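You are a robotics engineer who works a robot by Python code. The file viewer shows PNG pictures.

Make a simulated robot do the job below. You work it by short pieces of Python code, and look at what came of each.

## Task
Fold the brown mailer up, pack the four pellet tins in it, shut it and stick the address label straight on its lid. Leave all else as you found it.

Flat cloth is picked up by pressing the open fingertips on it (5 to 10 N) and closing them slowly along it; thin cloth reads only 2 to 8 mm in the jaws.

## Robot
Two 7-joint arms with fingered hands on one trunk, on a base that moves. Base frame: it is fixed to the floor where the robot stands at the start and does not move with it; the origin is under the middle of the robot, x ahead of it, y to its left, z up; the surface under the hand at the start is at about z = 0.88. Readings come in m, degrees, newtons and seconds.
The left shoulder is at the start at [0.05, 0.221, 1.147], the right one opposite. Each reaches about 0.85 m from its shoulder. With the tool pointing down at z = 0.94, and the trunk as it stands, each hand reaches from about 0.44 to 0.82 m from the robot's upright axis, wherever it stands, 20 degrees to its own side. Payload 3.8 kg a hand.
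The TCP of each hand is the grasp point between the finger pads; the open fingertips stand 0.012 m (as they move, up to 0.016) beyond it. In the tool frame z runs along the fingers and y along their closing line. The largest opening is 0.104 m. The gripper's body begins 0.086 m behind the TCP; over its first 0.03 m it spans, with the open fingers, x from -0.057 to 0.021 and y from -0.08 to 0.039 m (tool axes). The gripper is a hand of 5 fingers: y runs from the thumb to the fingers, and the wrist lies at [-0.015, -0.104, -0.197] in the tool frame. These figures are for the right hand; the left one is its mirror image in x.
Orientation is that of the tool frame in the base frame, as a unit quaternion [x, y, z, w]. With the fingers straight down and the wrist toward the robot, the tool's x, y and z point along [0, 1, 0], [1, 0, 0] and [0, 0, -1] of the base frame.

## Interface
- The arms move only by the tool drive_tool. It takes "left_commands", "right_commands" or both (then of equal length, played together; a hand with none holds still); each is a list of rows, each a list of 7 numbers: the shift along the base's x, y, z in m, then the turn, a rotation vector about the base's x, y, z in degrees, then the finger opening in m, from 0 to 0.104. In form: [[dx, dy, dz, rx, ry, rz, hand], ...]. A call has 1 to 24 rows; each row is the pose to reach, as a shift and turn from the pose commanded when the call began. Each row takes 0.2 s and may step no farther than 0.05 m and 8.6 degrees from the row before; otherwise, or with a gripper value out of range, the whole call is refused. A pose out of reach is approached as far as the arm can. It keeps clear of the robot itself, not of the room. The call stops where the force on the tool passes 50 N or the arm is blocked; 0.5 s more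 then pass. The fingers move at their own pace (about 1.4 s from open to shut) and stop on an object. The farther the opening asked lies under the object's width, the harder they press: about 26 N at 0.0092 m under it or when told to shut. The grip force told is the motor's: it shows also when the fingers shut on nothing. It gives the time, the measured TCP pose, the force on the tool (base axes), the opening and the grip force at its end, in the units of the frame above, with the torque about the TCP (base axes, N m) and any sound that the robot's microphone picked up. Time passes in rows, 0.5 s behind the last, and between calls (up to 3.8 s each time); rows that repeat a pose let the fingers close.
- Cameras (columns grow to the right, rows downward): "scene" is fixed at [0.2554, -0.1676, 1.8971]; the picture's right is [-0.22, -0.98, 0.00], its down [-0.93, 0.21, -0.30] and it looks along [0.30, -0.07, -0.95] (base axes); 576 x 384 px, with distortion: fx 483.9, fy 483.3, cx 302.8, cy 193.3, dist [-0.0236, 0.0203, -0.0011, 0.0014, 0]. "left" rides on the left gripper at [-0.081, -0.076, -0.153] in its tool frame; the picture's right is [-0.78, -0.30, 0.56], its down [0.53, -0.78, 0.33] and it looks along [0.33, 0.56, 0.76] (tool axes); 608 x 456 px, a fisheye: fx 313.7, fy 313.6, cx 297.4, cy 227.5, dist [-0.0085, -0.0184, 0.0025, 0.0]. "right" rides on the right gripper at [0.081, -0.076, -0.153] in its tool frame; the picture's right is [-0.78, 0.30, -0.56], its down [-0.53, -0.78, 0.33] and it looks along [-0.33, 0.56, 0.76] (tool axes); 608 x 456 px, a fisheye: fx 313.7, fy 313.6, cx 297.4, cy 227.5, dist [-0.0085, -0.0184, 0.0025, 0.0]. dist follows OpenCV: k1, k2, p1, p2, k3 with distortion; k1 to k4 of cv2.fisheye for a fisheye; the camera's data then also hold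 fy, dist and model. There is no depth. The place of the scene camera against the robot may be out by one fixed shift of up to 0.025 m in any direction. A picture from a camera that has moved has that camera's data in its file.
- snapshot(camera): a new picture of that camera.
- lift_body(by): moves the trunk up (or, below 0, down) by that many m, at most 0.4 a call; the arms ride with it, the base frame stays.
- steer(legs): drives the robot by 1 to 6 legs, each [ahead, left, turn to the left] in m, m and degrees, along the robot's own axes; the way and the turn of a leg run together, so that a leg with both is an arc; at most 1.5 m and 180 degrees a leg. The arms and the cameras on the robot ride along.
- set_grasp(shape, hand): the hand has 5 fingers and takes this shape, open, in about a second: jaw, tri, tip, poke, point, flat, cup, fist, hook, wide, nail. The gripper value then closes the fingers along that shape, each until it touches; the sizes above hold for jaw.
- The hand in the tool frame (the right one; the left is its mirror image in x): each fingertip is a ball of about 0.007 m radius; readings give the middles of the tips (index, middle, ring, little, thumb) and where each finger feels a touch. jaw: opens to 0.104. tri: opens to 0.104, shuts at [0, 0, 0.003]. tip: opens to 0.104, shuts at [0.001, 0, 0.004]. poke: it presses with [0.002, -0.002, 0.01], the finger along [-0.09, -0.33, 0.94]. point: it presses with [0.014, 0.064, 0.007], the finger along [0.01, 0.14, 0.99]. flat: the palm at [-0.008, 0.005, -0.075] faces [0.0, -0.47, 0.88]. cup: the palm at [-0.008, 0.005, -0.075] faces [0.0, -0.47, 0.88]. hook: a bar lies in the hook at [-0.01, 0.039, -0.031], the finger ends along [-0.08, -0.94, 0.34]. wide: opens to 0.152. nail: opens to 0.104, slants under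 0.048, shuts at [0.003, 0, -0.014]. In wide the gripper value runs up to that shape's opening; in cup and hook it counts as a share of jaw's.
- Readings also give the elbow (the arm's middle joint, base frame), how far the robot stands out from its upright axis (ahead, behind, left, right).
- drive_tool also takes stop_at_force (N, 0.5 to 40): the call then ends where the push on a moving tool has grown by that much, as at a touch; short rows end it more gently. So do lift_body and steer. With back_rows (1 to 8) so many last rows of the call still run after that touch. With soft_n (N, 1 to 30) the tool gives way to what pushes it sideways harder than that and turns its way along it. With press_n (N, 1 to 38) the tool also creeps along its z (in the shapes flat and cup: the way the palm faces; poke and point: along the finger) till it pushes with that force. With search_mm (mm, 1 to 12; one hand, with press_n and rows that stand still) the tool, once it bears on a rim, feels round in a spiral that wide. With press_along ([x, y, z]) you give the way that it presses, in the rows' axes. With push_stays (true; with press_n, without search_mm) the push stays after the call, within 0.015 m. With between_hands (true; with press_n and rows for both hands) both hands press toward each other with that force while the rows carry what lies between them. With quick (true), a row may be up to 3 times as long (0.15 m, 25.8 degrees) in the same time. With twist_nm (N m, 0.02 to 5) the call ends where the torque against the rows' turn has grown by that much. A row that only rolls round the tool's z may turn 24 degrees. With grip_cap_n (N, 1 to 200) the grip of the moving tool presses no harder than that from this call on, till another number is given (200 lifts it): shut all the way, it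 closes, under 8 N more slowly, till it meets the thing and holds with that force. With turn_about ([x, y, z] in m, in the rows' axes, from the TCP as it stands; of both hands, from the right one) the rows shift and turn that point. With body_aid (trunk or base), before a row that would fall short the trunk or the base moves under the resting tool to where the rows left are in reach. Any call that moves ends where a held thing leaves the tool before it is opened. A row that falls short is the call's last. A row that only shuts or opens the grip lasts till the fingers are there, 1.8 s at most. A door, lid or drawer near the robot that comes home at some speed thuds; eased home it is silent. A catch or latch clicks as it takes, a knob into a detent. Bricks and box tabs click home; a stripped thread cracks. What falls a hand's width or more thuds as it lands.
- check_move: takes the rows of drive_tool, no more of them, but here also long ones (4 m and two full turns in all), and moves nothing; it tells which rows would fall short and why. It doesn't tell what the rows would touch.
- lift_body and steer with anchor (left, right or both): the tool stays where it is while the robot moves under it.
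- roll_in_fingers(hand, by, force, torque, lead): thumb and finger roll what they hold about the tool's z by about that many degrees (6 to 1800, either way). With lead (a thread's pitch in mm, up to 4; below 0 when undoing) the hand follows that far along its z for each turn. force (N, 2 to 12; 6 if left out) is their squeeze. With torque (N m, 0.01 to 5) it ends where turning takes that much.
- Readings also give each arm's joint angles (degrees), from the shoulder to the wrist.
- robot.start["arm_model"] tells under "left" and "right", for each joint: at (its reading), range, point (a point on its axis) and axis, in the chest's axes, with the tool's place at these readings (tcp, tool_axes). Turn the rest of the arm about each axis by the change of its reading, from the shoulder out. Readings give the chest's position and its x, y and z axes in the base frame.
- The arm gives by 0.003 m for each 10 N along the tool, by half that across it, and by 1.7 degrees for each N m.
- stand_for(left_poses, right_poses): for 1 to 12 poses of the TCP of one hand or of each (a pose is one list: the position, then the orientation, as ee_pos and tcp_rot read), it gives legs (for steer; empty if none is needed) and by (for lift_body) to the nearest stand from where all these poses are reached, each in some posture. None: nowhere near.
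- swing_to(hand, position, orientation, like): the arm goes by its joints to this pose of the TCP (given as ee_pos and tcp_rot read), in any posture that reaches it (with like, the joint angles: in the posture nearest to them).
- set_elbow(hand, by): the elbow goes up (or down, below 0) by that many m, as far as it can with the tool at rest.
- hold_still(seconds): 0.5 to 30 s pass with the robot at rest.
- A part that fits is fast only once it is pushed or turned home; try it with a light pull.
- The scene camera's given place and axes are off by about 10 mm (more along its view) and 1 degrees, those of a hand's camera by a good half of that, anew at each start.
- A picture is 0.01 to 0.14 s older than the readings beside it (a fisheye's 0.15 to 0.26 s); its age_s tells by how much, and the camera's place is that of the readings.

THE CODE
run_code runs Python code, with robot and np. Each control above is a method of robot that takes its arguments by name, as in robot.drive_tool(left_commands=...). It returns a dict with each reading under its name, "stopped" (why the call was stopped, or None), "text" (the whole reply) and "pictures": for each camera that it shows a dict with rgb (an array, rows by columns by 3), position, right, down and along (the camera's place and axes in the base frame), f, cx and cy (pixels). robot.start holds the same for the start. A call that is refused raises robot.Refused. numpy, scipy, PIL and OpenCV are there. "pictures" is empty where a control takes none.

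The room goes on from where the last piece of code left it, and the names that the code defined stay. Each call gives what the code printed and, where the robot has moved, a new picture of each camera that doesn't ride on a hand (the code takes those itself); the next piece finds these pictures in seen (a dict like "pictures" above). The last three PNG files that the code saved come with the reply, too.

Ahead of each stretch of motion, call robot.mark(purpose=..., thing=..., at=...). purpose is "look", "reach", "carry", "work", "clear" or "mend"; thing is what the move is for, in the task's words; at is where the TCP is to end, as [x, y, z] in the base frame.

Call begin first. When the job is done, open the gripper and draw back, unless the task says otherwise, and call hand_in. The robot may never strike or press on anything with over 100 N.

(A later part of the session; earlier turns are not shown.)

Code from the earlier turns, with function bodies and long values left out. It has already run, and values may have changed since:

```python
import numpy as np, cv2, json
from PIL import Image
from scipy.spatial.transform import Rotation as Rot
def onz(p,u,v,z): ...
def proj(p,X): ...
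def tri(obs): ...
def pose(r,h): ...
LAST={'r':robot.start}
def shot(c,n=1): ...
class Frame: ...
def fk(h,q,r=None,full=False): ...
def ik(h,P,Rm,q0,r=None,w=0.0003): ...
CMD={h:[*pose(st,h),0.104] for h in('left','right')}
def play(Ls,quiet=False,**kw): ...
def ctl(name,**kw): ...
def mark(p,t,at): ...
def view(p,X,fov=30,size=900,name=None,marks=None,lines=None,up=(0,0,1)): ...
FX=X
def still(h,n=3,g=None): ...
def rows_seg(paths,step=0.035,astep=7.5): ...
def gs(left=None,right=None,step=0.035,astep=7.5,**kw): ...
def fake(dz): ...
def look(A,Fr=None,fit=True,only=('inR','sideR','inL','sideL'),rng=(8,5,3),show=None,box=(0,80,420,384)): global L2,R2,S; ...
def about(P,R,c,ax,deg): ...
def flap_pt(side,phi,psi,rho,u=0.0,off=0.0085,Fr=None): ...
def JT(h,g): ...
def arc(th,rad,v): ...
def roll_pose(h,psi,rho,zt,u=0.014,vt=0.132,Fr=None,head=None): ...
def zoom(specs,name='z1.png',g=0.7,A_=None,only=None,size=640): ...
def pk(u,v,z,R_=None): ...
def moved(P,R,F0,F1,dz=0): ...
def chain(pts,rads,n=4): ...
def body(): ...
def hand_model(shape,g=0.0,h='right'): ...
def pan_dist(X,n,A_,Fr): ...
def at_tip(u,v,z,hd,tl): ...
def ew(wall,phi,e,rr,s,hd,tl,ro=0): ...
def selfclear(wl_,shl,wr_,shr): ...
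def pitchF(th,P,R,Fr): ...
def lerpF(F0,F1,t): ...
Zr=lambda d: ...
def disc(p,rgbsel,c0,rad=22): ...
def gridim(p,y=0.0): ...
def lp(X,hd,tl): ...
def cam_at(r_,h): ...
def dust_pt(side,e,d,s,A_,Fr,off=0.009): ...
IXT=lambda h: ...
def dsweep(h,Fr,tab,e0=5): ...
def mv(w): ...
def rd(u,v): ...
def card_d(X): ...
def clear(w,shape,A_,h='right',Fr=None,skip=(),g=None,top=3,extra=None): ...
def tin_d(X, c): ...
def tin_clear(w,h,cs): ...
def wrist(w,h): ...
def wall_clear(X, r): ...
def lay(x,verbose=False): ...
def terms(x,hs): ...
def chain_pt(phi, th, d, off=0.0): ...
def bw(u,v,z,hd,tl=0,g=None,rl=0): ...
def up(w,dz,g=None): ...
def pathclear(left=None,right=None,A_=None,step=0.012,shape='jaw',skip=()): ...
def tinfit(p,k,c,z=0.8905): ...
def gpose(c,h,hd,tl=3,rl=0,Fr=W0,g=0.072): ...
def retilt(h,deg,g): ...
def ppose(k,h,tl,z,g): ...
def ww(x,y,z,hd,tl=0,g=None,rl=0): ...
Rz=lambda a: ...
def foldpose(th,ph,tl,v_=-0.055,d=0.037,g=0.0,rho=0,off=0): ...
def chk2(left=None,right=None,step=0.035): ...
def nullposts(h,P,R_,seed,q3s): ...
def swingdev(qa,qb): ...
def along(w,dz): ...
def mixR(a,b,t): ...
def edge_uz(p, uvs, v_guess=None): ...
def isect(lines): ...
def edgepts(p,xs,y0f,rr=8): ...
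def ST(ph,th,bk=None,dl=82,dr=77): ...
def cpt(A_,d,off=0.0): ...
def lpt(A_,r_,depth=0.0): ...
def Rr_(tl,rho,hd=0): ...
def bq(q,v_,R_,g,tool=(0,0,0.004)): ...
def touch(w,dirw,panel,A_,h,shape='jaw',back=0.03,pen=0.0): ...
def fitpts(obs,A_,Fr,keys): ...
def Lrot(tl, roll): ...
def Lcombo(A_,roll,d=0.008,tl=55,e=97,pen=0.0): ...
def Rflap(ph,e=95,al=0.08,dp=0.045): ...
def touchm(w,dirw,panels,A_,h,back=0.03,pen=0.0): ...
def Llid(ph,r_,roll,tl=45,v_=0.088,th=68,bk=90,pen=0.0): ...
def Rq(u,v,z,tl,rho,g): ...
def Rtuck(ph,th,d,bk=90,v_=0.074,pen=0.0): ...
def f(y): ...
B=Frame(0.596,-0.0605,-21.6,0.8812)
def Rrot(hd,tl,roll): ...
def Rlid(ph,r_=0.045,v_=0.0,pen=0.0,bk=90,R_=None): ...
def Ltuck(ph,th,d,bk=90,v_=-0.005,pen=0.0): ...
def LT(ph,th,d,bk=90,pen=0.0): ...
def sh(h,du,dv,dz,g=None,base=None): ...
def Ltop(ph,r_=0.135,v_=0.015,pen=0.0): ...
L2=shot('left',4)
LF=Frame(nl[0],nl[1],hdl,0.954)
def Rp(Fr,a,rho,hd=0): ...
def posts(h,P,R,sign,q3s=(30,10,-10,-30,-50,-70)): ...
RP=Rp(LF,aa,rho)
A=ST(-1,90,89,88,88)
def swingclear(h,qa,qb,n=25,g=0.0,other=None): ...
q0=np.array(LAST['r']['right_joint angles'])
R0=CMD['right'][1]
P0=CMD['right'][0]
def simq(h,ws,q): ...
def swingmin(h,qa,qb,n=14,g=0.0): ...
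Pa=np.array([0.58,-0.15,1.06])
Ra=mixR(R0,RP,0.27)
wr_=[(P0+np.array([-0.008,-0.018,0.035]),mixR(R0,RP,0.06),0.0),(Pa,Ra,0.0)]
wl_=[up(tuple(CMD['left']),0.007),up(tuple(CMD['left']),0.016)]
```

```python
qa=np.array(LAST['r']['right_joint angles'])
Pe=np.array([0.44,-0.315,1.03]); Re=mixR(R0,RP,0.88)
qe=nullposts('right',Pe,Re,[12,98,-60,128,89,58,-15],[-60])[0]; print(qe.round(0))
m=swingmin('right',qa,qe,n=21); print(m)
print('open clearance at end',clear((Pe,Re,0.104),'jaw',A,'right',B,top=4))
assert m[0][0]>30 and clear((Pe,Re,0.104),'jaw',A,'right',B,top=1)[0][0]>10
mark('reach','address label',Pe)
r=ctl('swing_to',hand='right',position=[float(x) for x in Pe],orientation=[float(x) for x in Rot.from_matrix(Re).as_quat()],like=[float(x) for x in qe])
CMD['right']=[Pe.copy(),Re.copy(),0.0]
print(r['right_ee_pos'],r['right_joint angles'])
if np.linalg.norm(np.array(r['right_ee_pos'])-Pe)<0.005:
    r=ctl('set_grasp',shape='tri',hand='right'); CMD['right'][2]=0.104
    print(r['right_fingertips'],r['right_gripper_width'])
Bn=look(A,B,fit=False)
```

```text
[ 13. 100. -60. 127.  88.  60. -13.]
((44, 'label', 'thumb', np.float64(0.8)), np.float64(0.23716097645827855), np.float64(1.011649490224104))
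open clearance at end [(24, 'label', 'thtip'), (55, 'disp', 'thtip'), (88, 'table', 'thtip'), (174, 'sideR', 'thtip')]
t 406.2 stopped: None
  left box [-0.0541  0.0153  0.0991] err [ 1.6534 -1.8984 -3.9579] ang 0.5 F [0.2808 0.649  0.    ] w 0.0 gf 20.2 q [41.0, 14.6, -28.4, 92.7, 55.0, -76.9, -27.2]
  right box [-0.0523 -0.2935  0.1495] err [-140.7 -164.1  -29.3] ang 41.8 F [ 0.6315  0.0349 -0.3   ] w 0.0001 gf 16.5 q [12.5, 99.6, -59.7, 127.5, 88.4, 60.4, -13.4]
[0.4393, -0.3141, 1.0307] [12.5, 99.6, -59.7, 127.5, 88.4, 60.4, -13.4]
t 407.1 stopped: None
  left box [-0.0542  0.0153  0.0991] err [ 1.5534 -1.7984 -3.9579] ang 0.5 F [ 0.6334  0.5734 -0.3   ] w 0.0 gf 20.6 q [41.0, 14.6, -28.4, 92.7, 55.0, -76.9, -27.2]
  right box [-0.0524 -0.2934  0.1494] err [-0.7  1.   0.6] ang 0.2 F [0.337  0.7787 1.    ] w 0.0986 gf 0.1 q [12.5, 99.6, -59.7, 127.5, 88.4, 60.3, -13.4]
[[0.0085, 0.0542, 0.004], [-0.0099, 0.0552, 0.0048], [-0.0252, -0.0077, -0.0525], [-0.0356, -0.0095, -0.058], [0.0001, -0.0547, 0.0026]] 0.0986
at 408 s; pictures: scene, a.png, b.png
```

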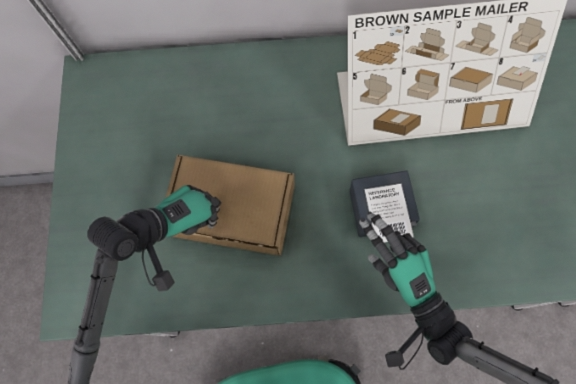

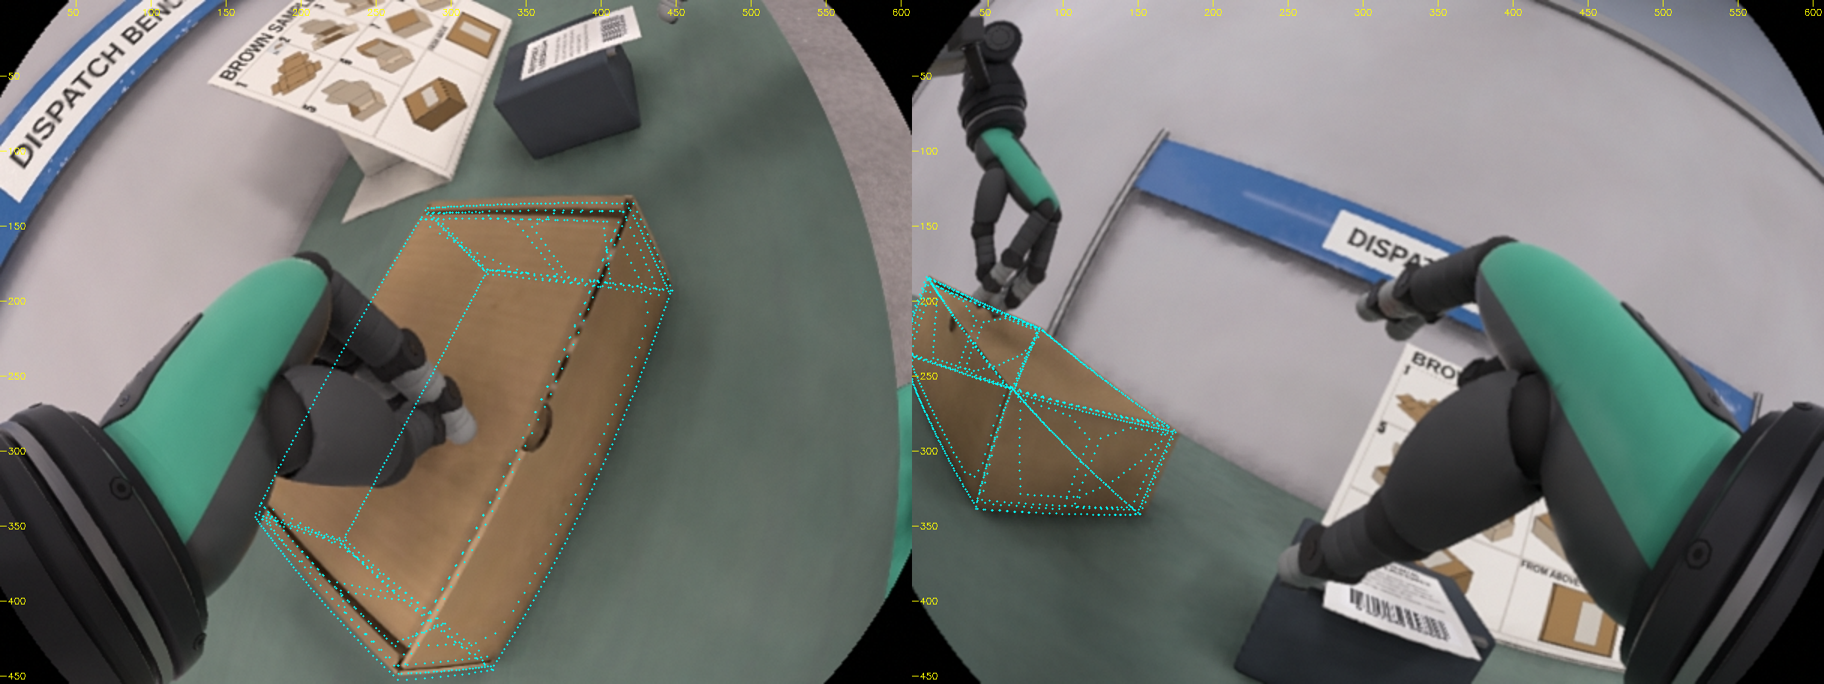

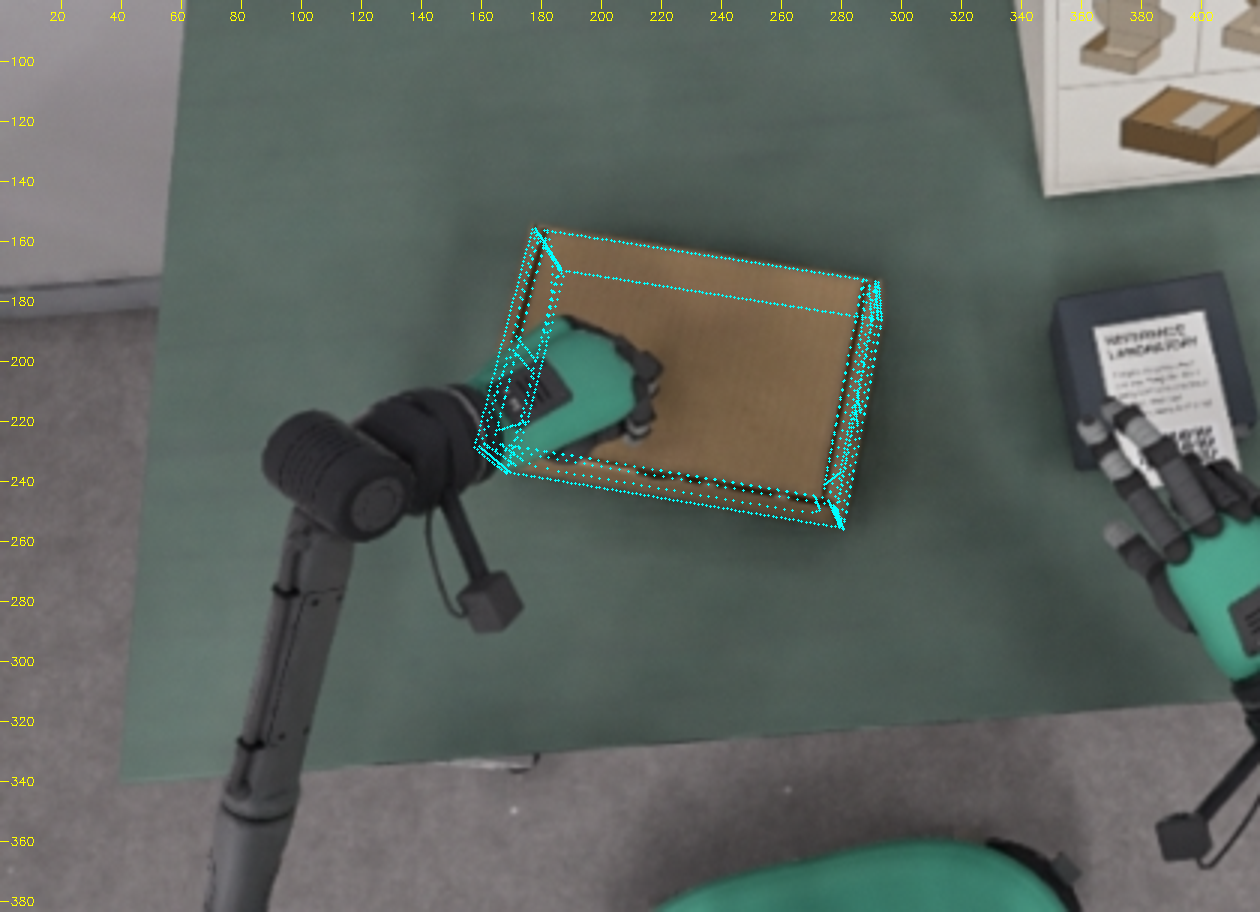

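```python
R2=shot('right',4); L2=shot('left',4); S=shot('scene',4)
mk=np.array([FX[k] for k in ('labFL','labFR','labNL','labNR')])
V1=view(R2,LF.w(np.array([0.015,0,0])),fov=42,size=900,marks=mk)
V2=view(L2,LF.w(np.array([0.04,0,0])),fov=24,size=900,marks=mk)
Image.fromarray(np.hstack([V1['im'],V2['im']])).save('z1.png')
```

```text
at 411 s; pictures: z1.png
```

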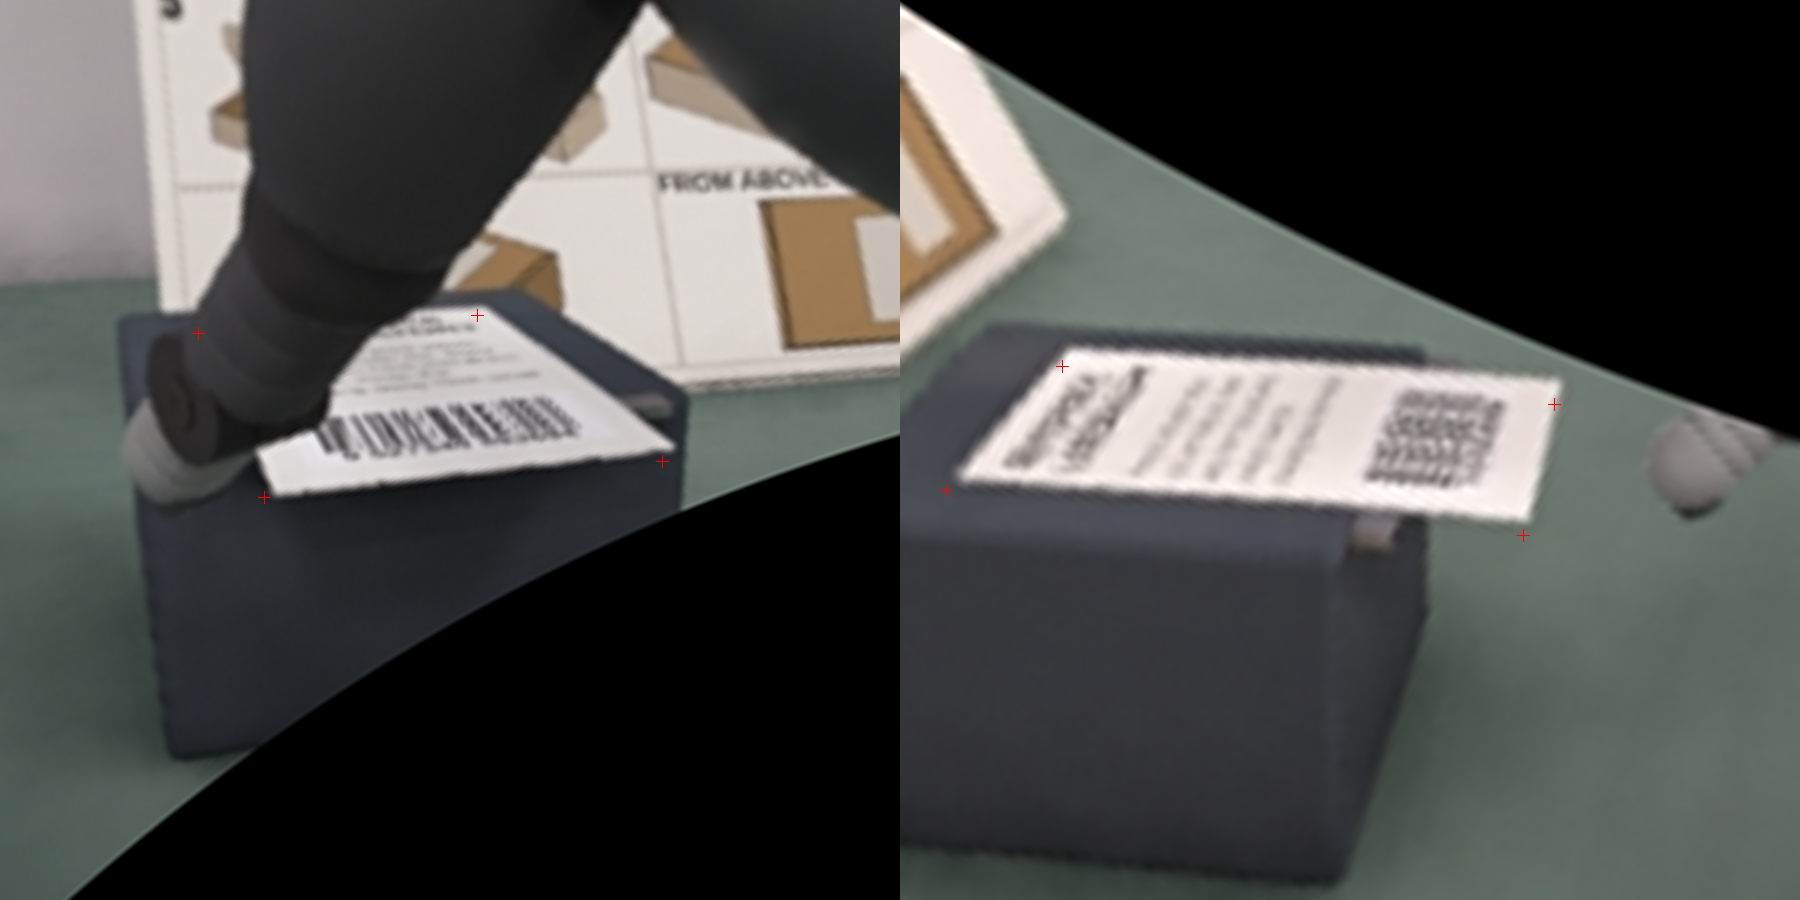

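```python
sp={k:proj(S,FX[k][None])[0] for k in ('labFL','labFR','labNL','labNR')}
for k,a_,b_ in (('labNL',(275,496),(630,521)),('labNR',(676,448),(662,381)),('labFR',(487,307),(168,349))):
    X,e=tri([(V1,*a_),(V2,*b_)]); X2,e2=tri([(V1,*a_),(S,*sp[k])]); X3,e3=tri([(V1,*a_),(V2,*b_),(S,*sp[k])])
    print(k,LF.b(X).round(4),np.round(e,4),LF.b(X2).round(4),np.round(e2,4),LF.b(X3).round(4))
print('bar front top-left',LF.b(onz(V2,497,530,0.955)).round(4),'bar right',LF.b(onz(V1,674,404,0.955)).round(4))
print('thumb tip check',proj(V2,(np.array(LAST['r']['right_ee_pos'])+pose(LAST['r'],'right')[1]@np.array(LAST['r']['right_fingertips'][4]))[None]), proj(V1,(np.array(LAST['r']['right_ee_pos'])+pose(LAST['r'],'right')[1]@np.array(LAST['r']['right_fingertips'][4]))[None]))
```

```text
labNL [-0.0019  0.0367  0.0023] [0.0007 0.0007] [-0.0006  0.0377  0.0008] [0.001 0.001] [-0.0015  0.0377  0.0024]
labNR [-0.001  -0.0409  0.0024] [0.0008 0.0008] [-0.0005 -0.0394  0.0014] [0.0015 0.0015] [-0.001  -0.0392  0.0027]
labFR [ 0.1144 -0.0415  0.0028] [0.0004 0.0004] [ 0.114  -0.0396  0.0024] [0.0016 0.0016] [ 0.1137 -0.0396  0.0032]
bar front top-left [0.0232 0.041  0.001 ] bar right [ 0.0249 -0.0537  0.001 ]
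thumb tip check [[788.8938 459.8172]] [[152.2918 427.2269]]
at 411 s; pictures: none, as the robot has not moved
```

```python
LF=Frame(0.4452,-0.3765,-3.0,0.9558)
RP=Rp(LF,16,20)
def lw(x,y,z,R,g): return (LF.w(np.array([x,y,z],float)),R,g)
wr_=[lw(-0.026,0.030,0.046,mixR(Re,RP,0.45),0.07),lw(-0.030,0.002,0.010,RP,0.042),lw(-0.012,0.0,0.002,RP,0.036),lw(0.0095,0.0,0.0,RP,0.034)]
Lw=bw(0.032,0.072,0.125,-45,12,0.0)
c0=tuple(CMD['left'])
wl_=[(c0[0]*(1-t)+Lw[0]*t+np.array([0,0,0.008*np.sin(np.pi*t)]),mixR(c0[1],Lw[1],t),0.0) for t in (0.3,0.65,0.85,1.0)]
pathclear(wl_,wr_,A,step=0.006); print(chk2(wl_,wr_))
simq('right',wr_,np.array(LAST['r']['right_joint angles'])); simq('left',wl_,np.array(LAST['r']['left_joint angles']))
# clearance of thumb/finger spheres to the true label sheet and to the dispenser front
def labclear(w):
    o,nm=hand_model('jaw',w[2],'right'); k=~np.isin(nm,['tip2','tip3','fing2','fing3']); o=o[k]; nm=nm[k]
    X=np.array([LF.b(x) for x in w[0]+o[:,:3]@w[1].T])
    d=np.linalg.norm(X-np.clip(X,[0,-0.039,0],[0.115,0.039,0]),axis=1)-o[:,3]; d2=np.linalg.norm(X-np.clip(X,[0.025,-0.06,-0.08],[0.15,0.06,0]),axis=1)-o[:,3]
    return round(d.min()*1000),str(nm[d.argmin()]),round(d2.min()*1000),str(nm[d2.argmin()])
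print([labclear(w) for w in rows_seg({'right':wr_},0.012)['right']])
```

```text
left 24 [(15, 'lid', 'thtip', 0), (21, 'tuck', 'thtip', 0), (22, 'front', 'thtip', 0), (46, 'back', 'tip2', 23), (47, 'dustL', 'tip2', 23), (48, 'topL', 'tip2', 23), (49, 'inL', 'tip2', 23)]
right 24 [(-14, 'table', 'body', 22), (6, 'label', 'thtip', 21), (15, 'disp', 'tip2', 23), (177, 'sideR', 'thtip', 0), (178, 'topR', 'thtip', 0), (180, 'earFR', 'thtip', 0)]
self (261, 'fing0', 'tip0', 0)
every row is in reach
[ 0.421 -0.345  1.002] [  9.  96. -64. 121.  83.  71. -11.] 0.0000 [ 0.06 -0.54  1.24]
[ 0.415 -0.373  0.966] [  7.  87. -66. 109.  78.  80.  -9.] 0.0000 [ 0.06 -0.54  1.19]
[ 0.433 -0.376  0.958] [  9.  84. -65. 106.  78.  77.  -7.] 0.0000 [ 0.06 -0.53  1.18]
[ 0.455 -0.377  0.956] [ 11.  82. -64. 103.  77.  74.  -6.] 0.0000 [ 0.07 -0.53  1.17]
[ 0.58  -0.019  0.997] [ 46.  13. -27.  86.  57. -77. -31.] 0.0000 [0.26 0.25 1.04]
[ 0.616 -0.012  1.006] [ 52.  11. -26.  74.  60. -77. -38.] 0.0000 [0.29 0.24 1.06]
[ 0.637 -0.008  1.007] [ 56.  10. -26.  67.  61. -76. -42.] 0.0000 [0.3  0.23 1.08]
[ 0.652 -0.005  1.006] [ 59.   8. -26.  60.  62. -75. -46.] 0.0000 [0.3  0.22 1.09]
[(31, 'thtip', 53, 'thtip'), (30, 'thtip', 54, 'thtip'), (31, 'thtip', 55, 'thtip'), (32, 'thtip', 57, 'thtip'), (31, 'thtip', 56, 'thtip'), (30, 'thtip', 55, 'thtip'), (31, 'thtip', 53, 'tip1'), (31, 'tip1', 46, 'tip1'), (23, 'tip1', 36, 'tip1'), (17, 'tip1', 26, 'tip1'), (15, 'tip1', 19, 'tip1'), (14, 'tip1', 13, 'thtip')]
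at 413 s; pictures: scene
```

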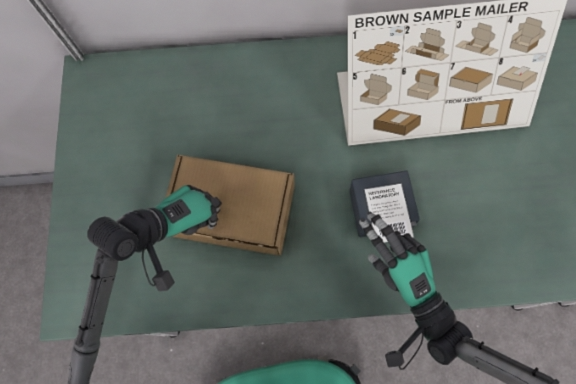

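```python
print([onz(S,u_,v_,0.88).round(3) for u_,v_ in ((175,331),(400,318),(500,309))])
def tabclear(w,h='right',xe=0.35):
    o,nm=hand_model('jaw',w[2],h); X=w[0]+o[:,:3]@w[1].T
    d=np.linalg.norm(X-np.clip(X,[xe,-2,0],[2,2,0.88]),axis=1)-o[:,3]; return round(d.min()*1000),str(nm[d.argmin()])
tc=[tabclear(w) for w in rows_seg({'right':wr_},0.012)['right']]; print(min(tc))
if min(tc)[0]>12:
    mark('reach','address label',wr_[-1][0])
    r=gs(wl_,wr_,step=[0.022,0.018,0.014,0.011])
    print(r['right_fingertips'],r['right_gripper_width'],LF.b(np.array(r['right_ee_pos'])).round(4))
    Bn=look(A,B,fit=False)
    zoom([(R2,LF.w(np.array([0.01,0,0])),40),(L2,LF.w(np.array([0.01,0,0])),18),(S,LF.w(np.array([0.02,0,0])),11)],'z1.png')
```

```text
[array([0.37 , 0.096, 0.88 ]), array([ 0.299, -0.36 ,  0.88 ]), array([ 0.273, -0.566,  0.88 ])]
(33, 'body')
t 415.9 stopped: None
  left box [0.0334 0.0701 0.1222] err [ 0.6422 -2.2639 -2.8   ] ang 0.5 F [-0.0368  0.093  -0.3   ] w 0.0 gf 20.0 q [60.3, 9.6, -29.2, 59.3, 65.4, -73.1, -45.1]
  right box [-0.0144 -0.3463  0.0732] err [ 0.413  -0.2028 -1.4   ] ang 0.3 F [ 0.1298 -0.0562  0.2   ] w 0.033 gf 0.0 q [10.6, 81.7, -63.0, 102.7, 77.1, 73.5, -6.1]
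  | left joints allow a turn about the tool's z of: [20.0, -150.0]
  | right joints allow a turn about the tool's z of: [110.0, -290.0]
[[0.0081, 0.0241, 0.0043], [-0.0093, 0.0245, 0.0045], [-0.025, -0.007, -0.0544], [-0.0363, -0.0081, -0.0621], [-0.0012, -0.0254, 0.0026]] 0.033 [ 0.0099 -0.0002 -0.0014]
at 416 s; pictures: scene, a.png, b.png, z1.png
```

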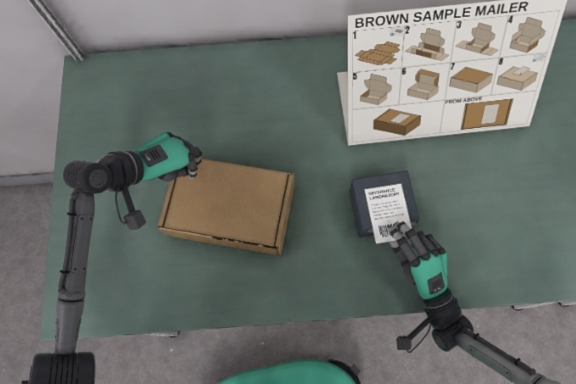

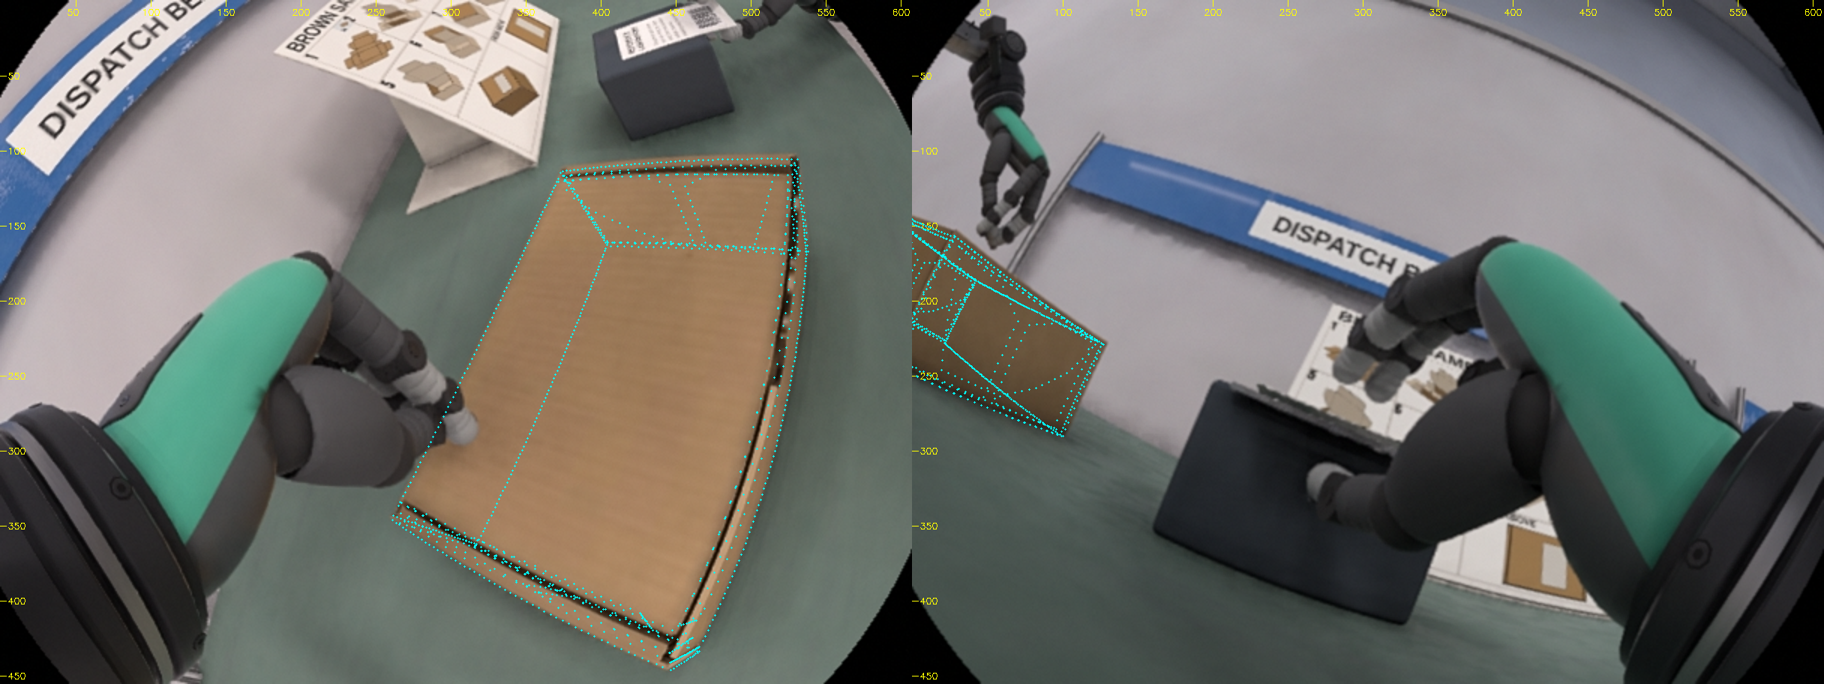

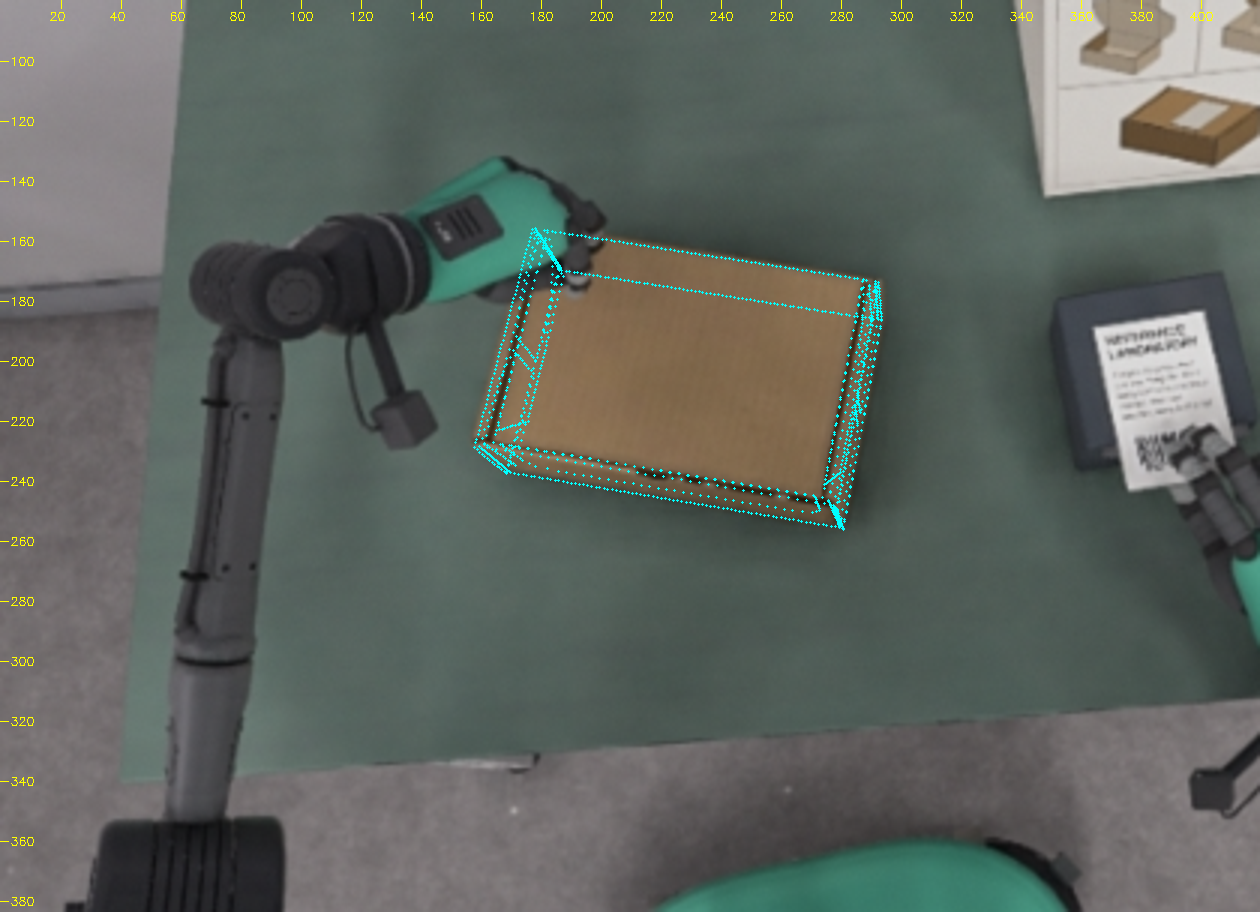

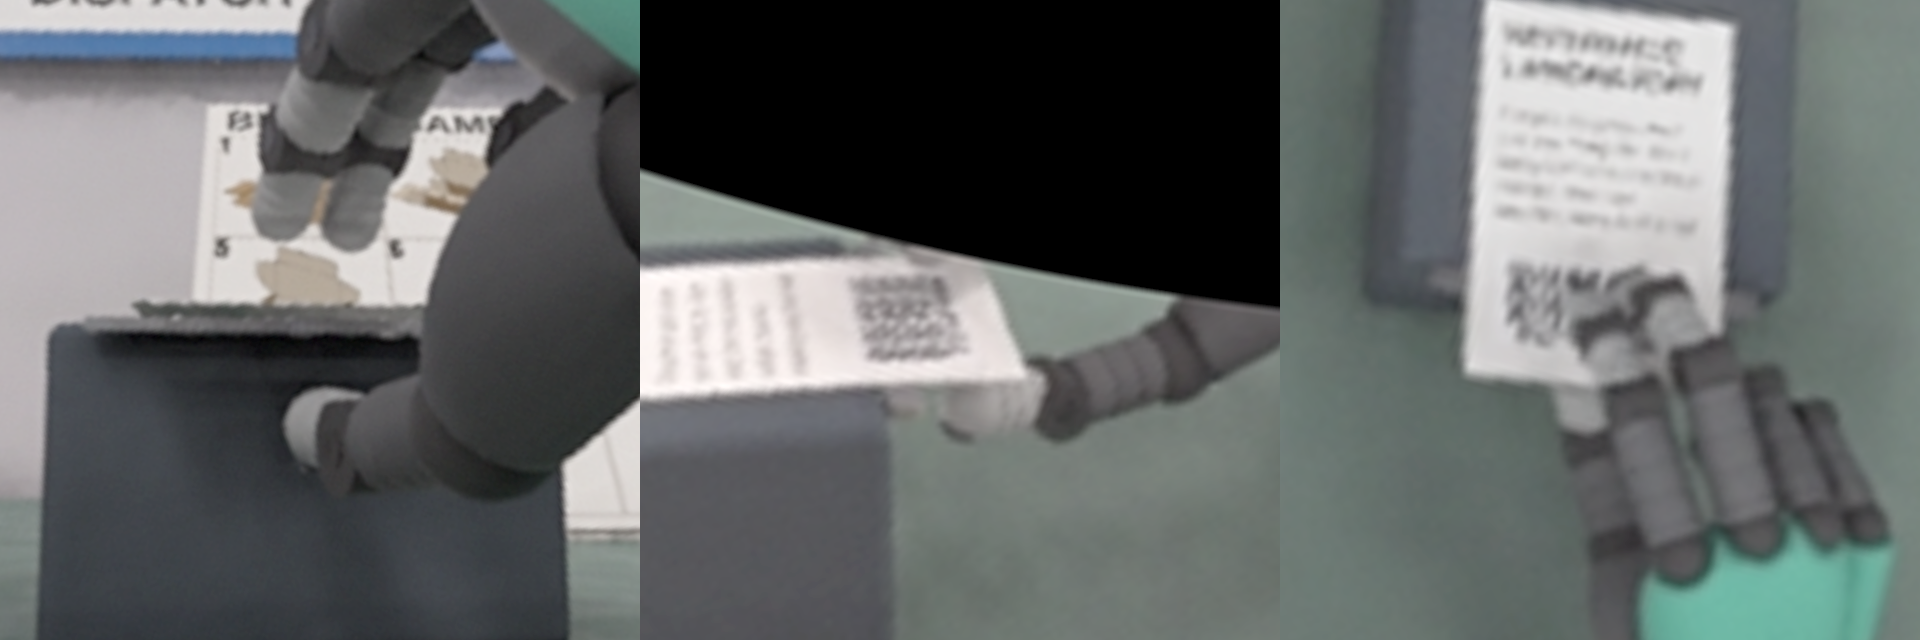

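```python
mark('reach','address label',CMD['right'][0])
r=play(still('right',2,0.0),grip_cap_n=12)
print(r['right_fingertips'],r['right_gripper_width'],[l for l in r['text'].split('\n') if 'touch' in l or 'sound' in l or 'feel' in l], r['right_torque'])
Bn=look(A,B,fit=False)
zoom([(R2,LF.w(np.array([0.01,0,0])),40),(L2,LF.w(np.array([0.04,0,0])),22),(S,LF.w(np.array([0.04,0,0])),11)],'z1.png')
```

```text
t 418.4 stopped: None
  left box [0.0333 0.0705 0.1221] err [ 0.6422 -1.8639 -2.9   ] ang 0.5 F [-0.3351 -0.2402  0.4   ] w 0.0 gf 20.5 q [60.3, 9.6, -29.2, 59.3, 65.4, -73.1, -45.1]
  right box [-0.0156 -0.3458  0.0748] err [-0.487   0.6972  0.2   ] ang 0.3 F [1.6019 1.3871 1.7   ] w 0.0 gf 11.5 q [10.6, 81.7, -63.0, 102.7, 77.1, 73.6, -6.1]
  | left_mean force: [-0.04, -0.12, -0.02]
  | right_mean force: [0.0, -0.08, 0.73]
  | right_touch: [[0.0079, 0.0003, 0.0057], [-0.0089, 0.0027, 0.0055], -, -, [-0.0002, -0.0013, 0.001]]
  | right joints allow a turn about the tool's z of: [110.0, -290.0]
[[0.0092, 0.0037, 0.0043], [-0.0091, 0.006, 0.0033], [-0.0251, -0.0073, -0.0584], [-0.0356, -0.008, -0.0638], [0.0007, -0.0061, 0.0026]] 0.0 ['right_touch: [[0.0079, 0.0003, 0.0057], [-0.0089, 0.0027, 0.0055], -, -, [-0.0002, -0.0013, 0.001]]'] [0.05, -0.02, 0.02]
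at 419 s; pictures: scene, a.png, b.png, z1.png
```

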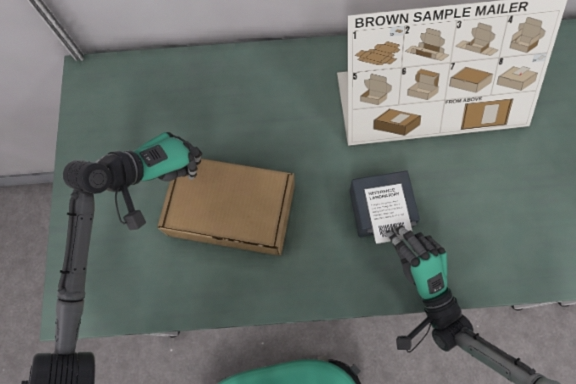

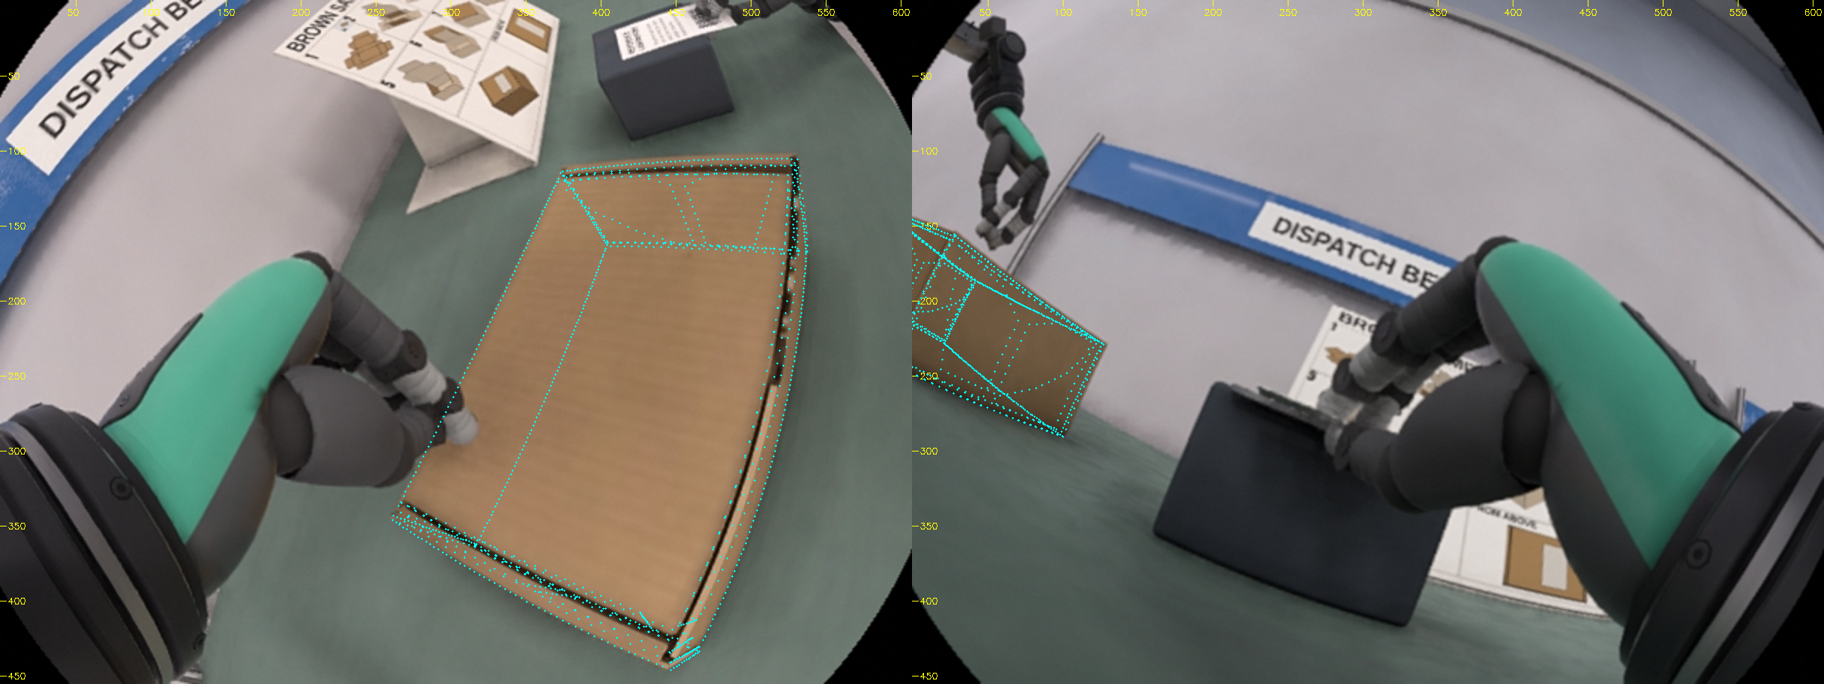

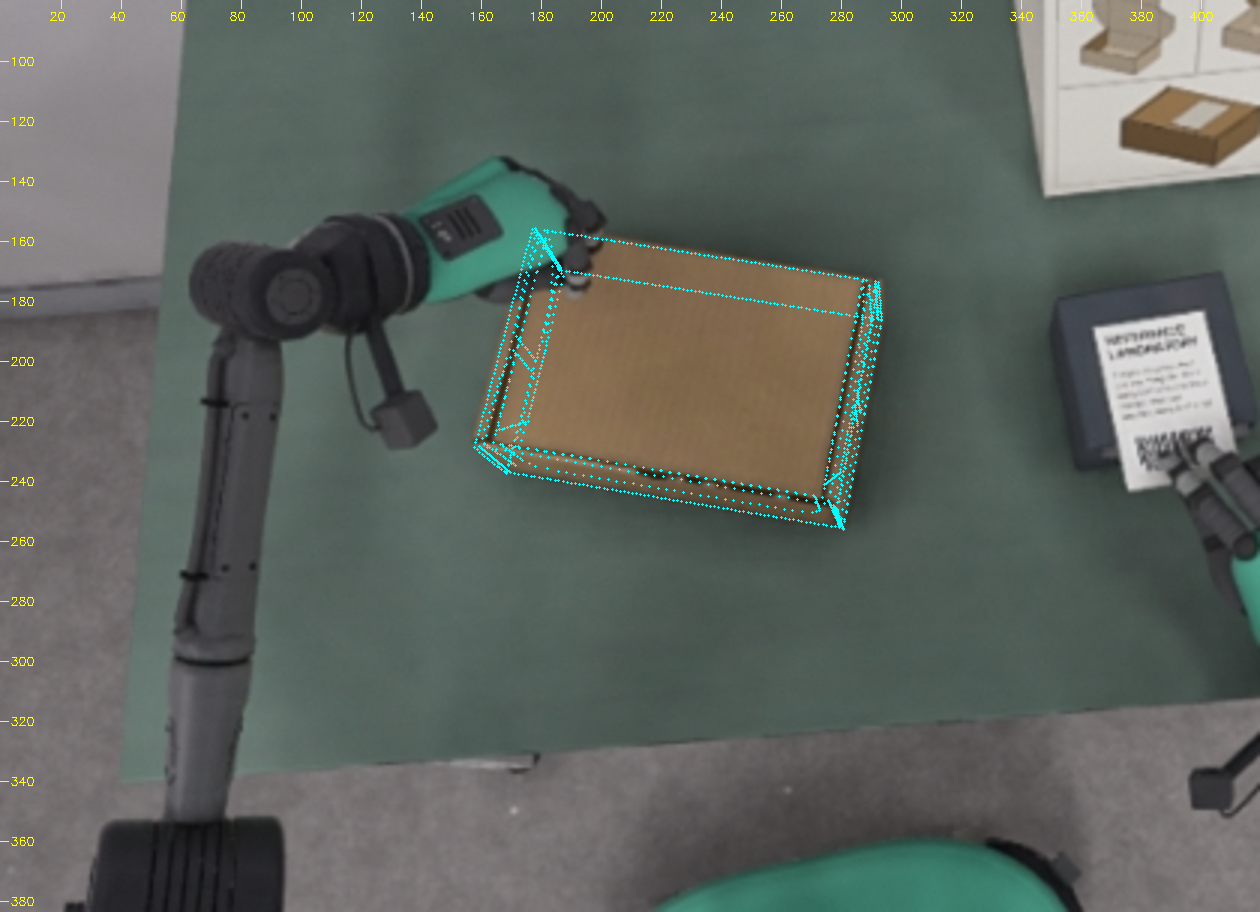

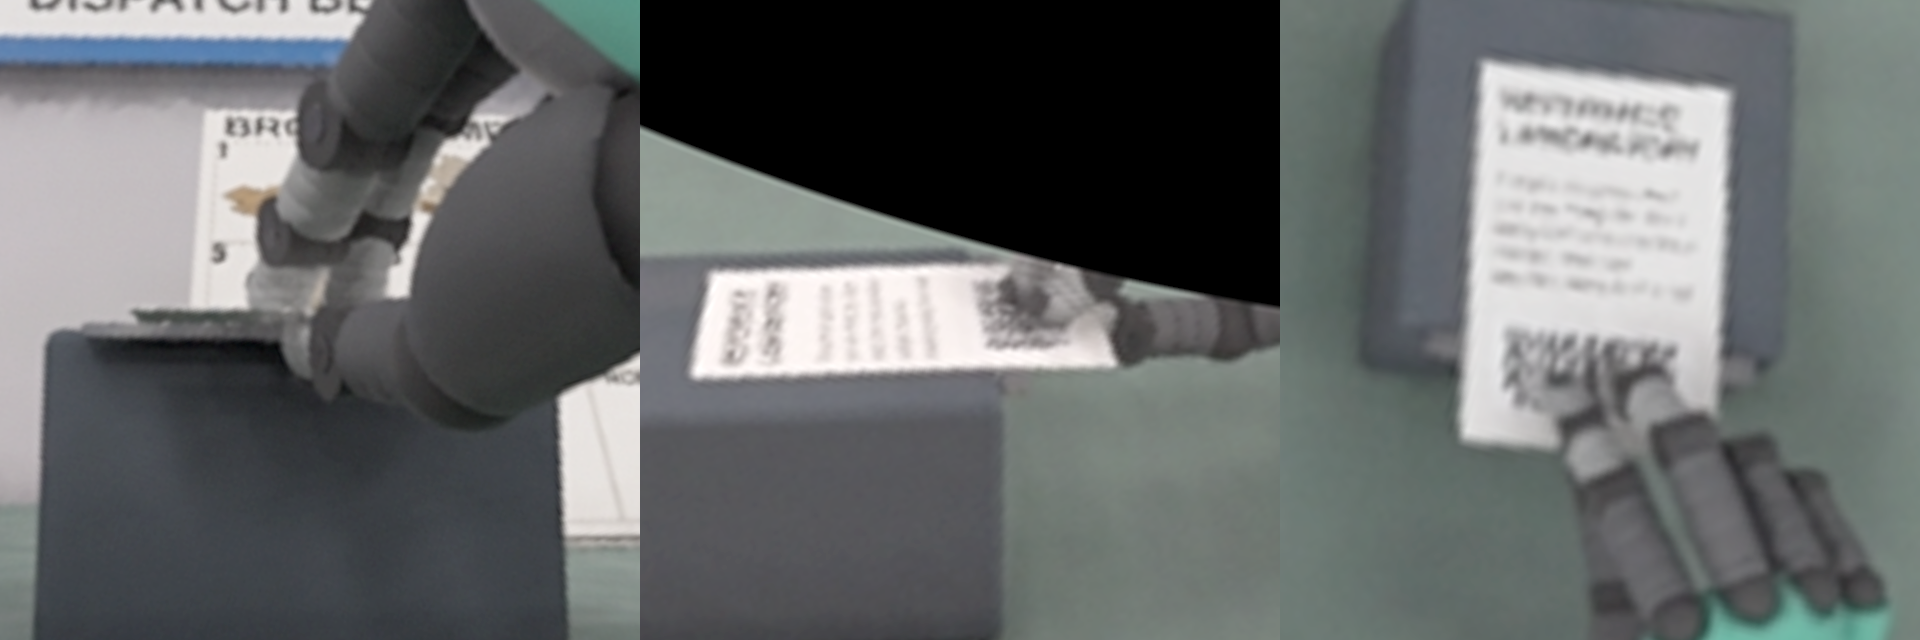

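```python
RP2=Rp(LF,20,20)
wr_=[lw(0.0095,0.0,0.012,RP,0.0),lw(0.008,0.002,0.05,RP2,0.0)]
mark('carry','address label',wr_[-1][0])
r=gs(None,wr_,step=[0.004,0.008],stop_at_force=8)
print(r['right_fingertips'],r['right_gripper_width'],[l for l in r['text'].split('\n') if 'touch' in l or 'sound' in l or 'feel' in l], r['right_torque'])
Bn=look(A,B,fit=False,box=(150,100,500,330))
c=np.array(r['right_ee_pos'])+np.array([0.04,0,-0.015])
zoom([(R2,c,50),(L2,c,24),(S,c,13)],'z1.png')
```

```text
t 421.4 stopped: None
  left box [0.0333 0.0703 0.1223] err [ 0.5422 -2.0639 -2.7   ] ang 0.5 F [0.2789 0.1104 0.    ] w 0.0 gf 20.2 q [60.3, 9.6, -29.2, 59.3, 65.4, -73.1, -45.1]
  right box [-0.0169 -0.3441  0.1249] err [0.3063 0.7214 0.3   ] ang 0.2 F [-0.2808 -0.649  -0.3   ] w 0.0 gf 12.2 q [11.0, 93.3, -61.4, 114.8, 84.9, 69.5, -7.3]
  | right_touch: [[0.0092, -0.0018, 0.0033], [-0.0087, 0.0009, 0.0032], -, -, [-0.0005, -0.0014, 0.0036]]
  | right joints allow a turn about the tool's z of: [90.0, -350.0]
[[0.0097, 0.0025, 0.0048], [-0.008, 0.006, 0.0041], [-0.025, -0.0057, -0.065], [-0.0361, -0.0053, -0.0693], [0.0007, -0.0061, 0.0026]] 0.0 ['right_touch: [[0.0092, -0.0018, 0.0033], [-0.0087, 0.0009, 0.0032], -, -, [-0.0005, -0.0014, 0.0036]]'] [-0.03, 0.0, 0.0]
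at 422 s; pictures: scene, a.png, b.png, z1.png
```

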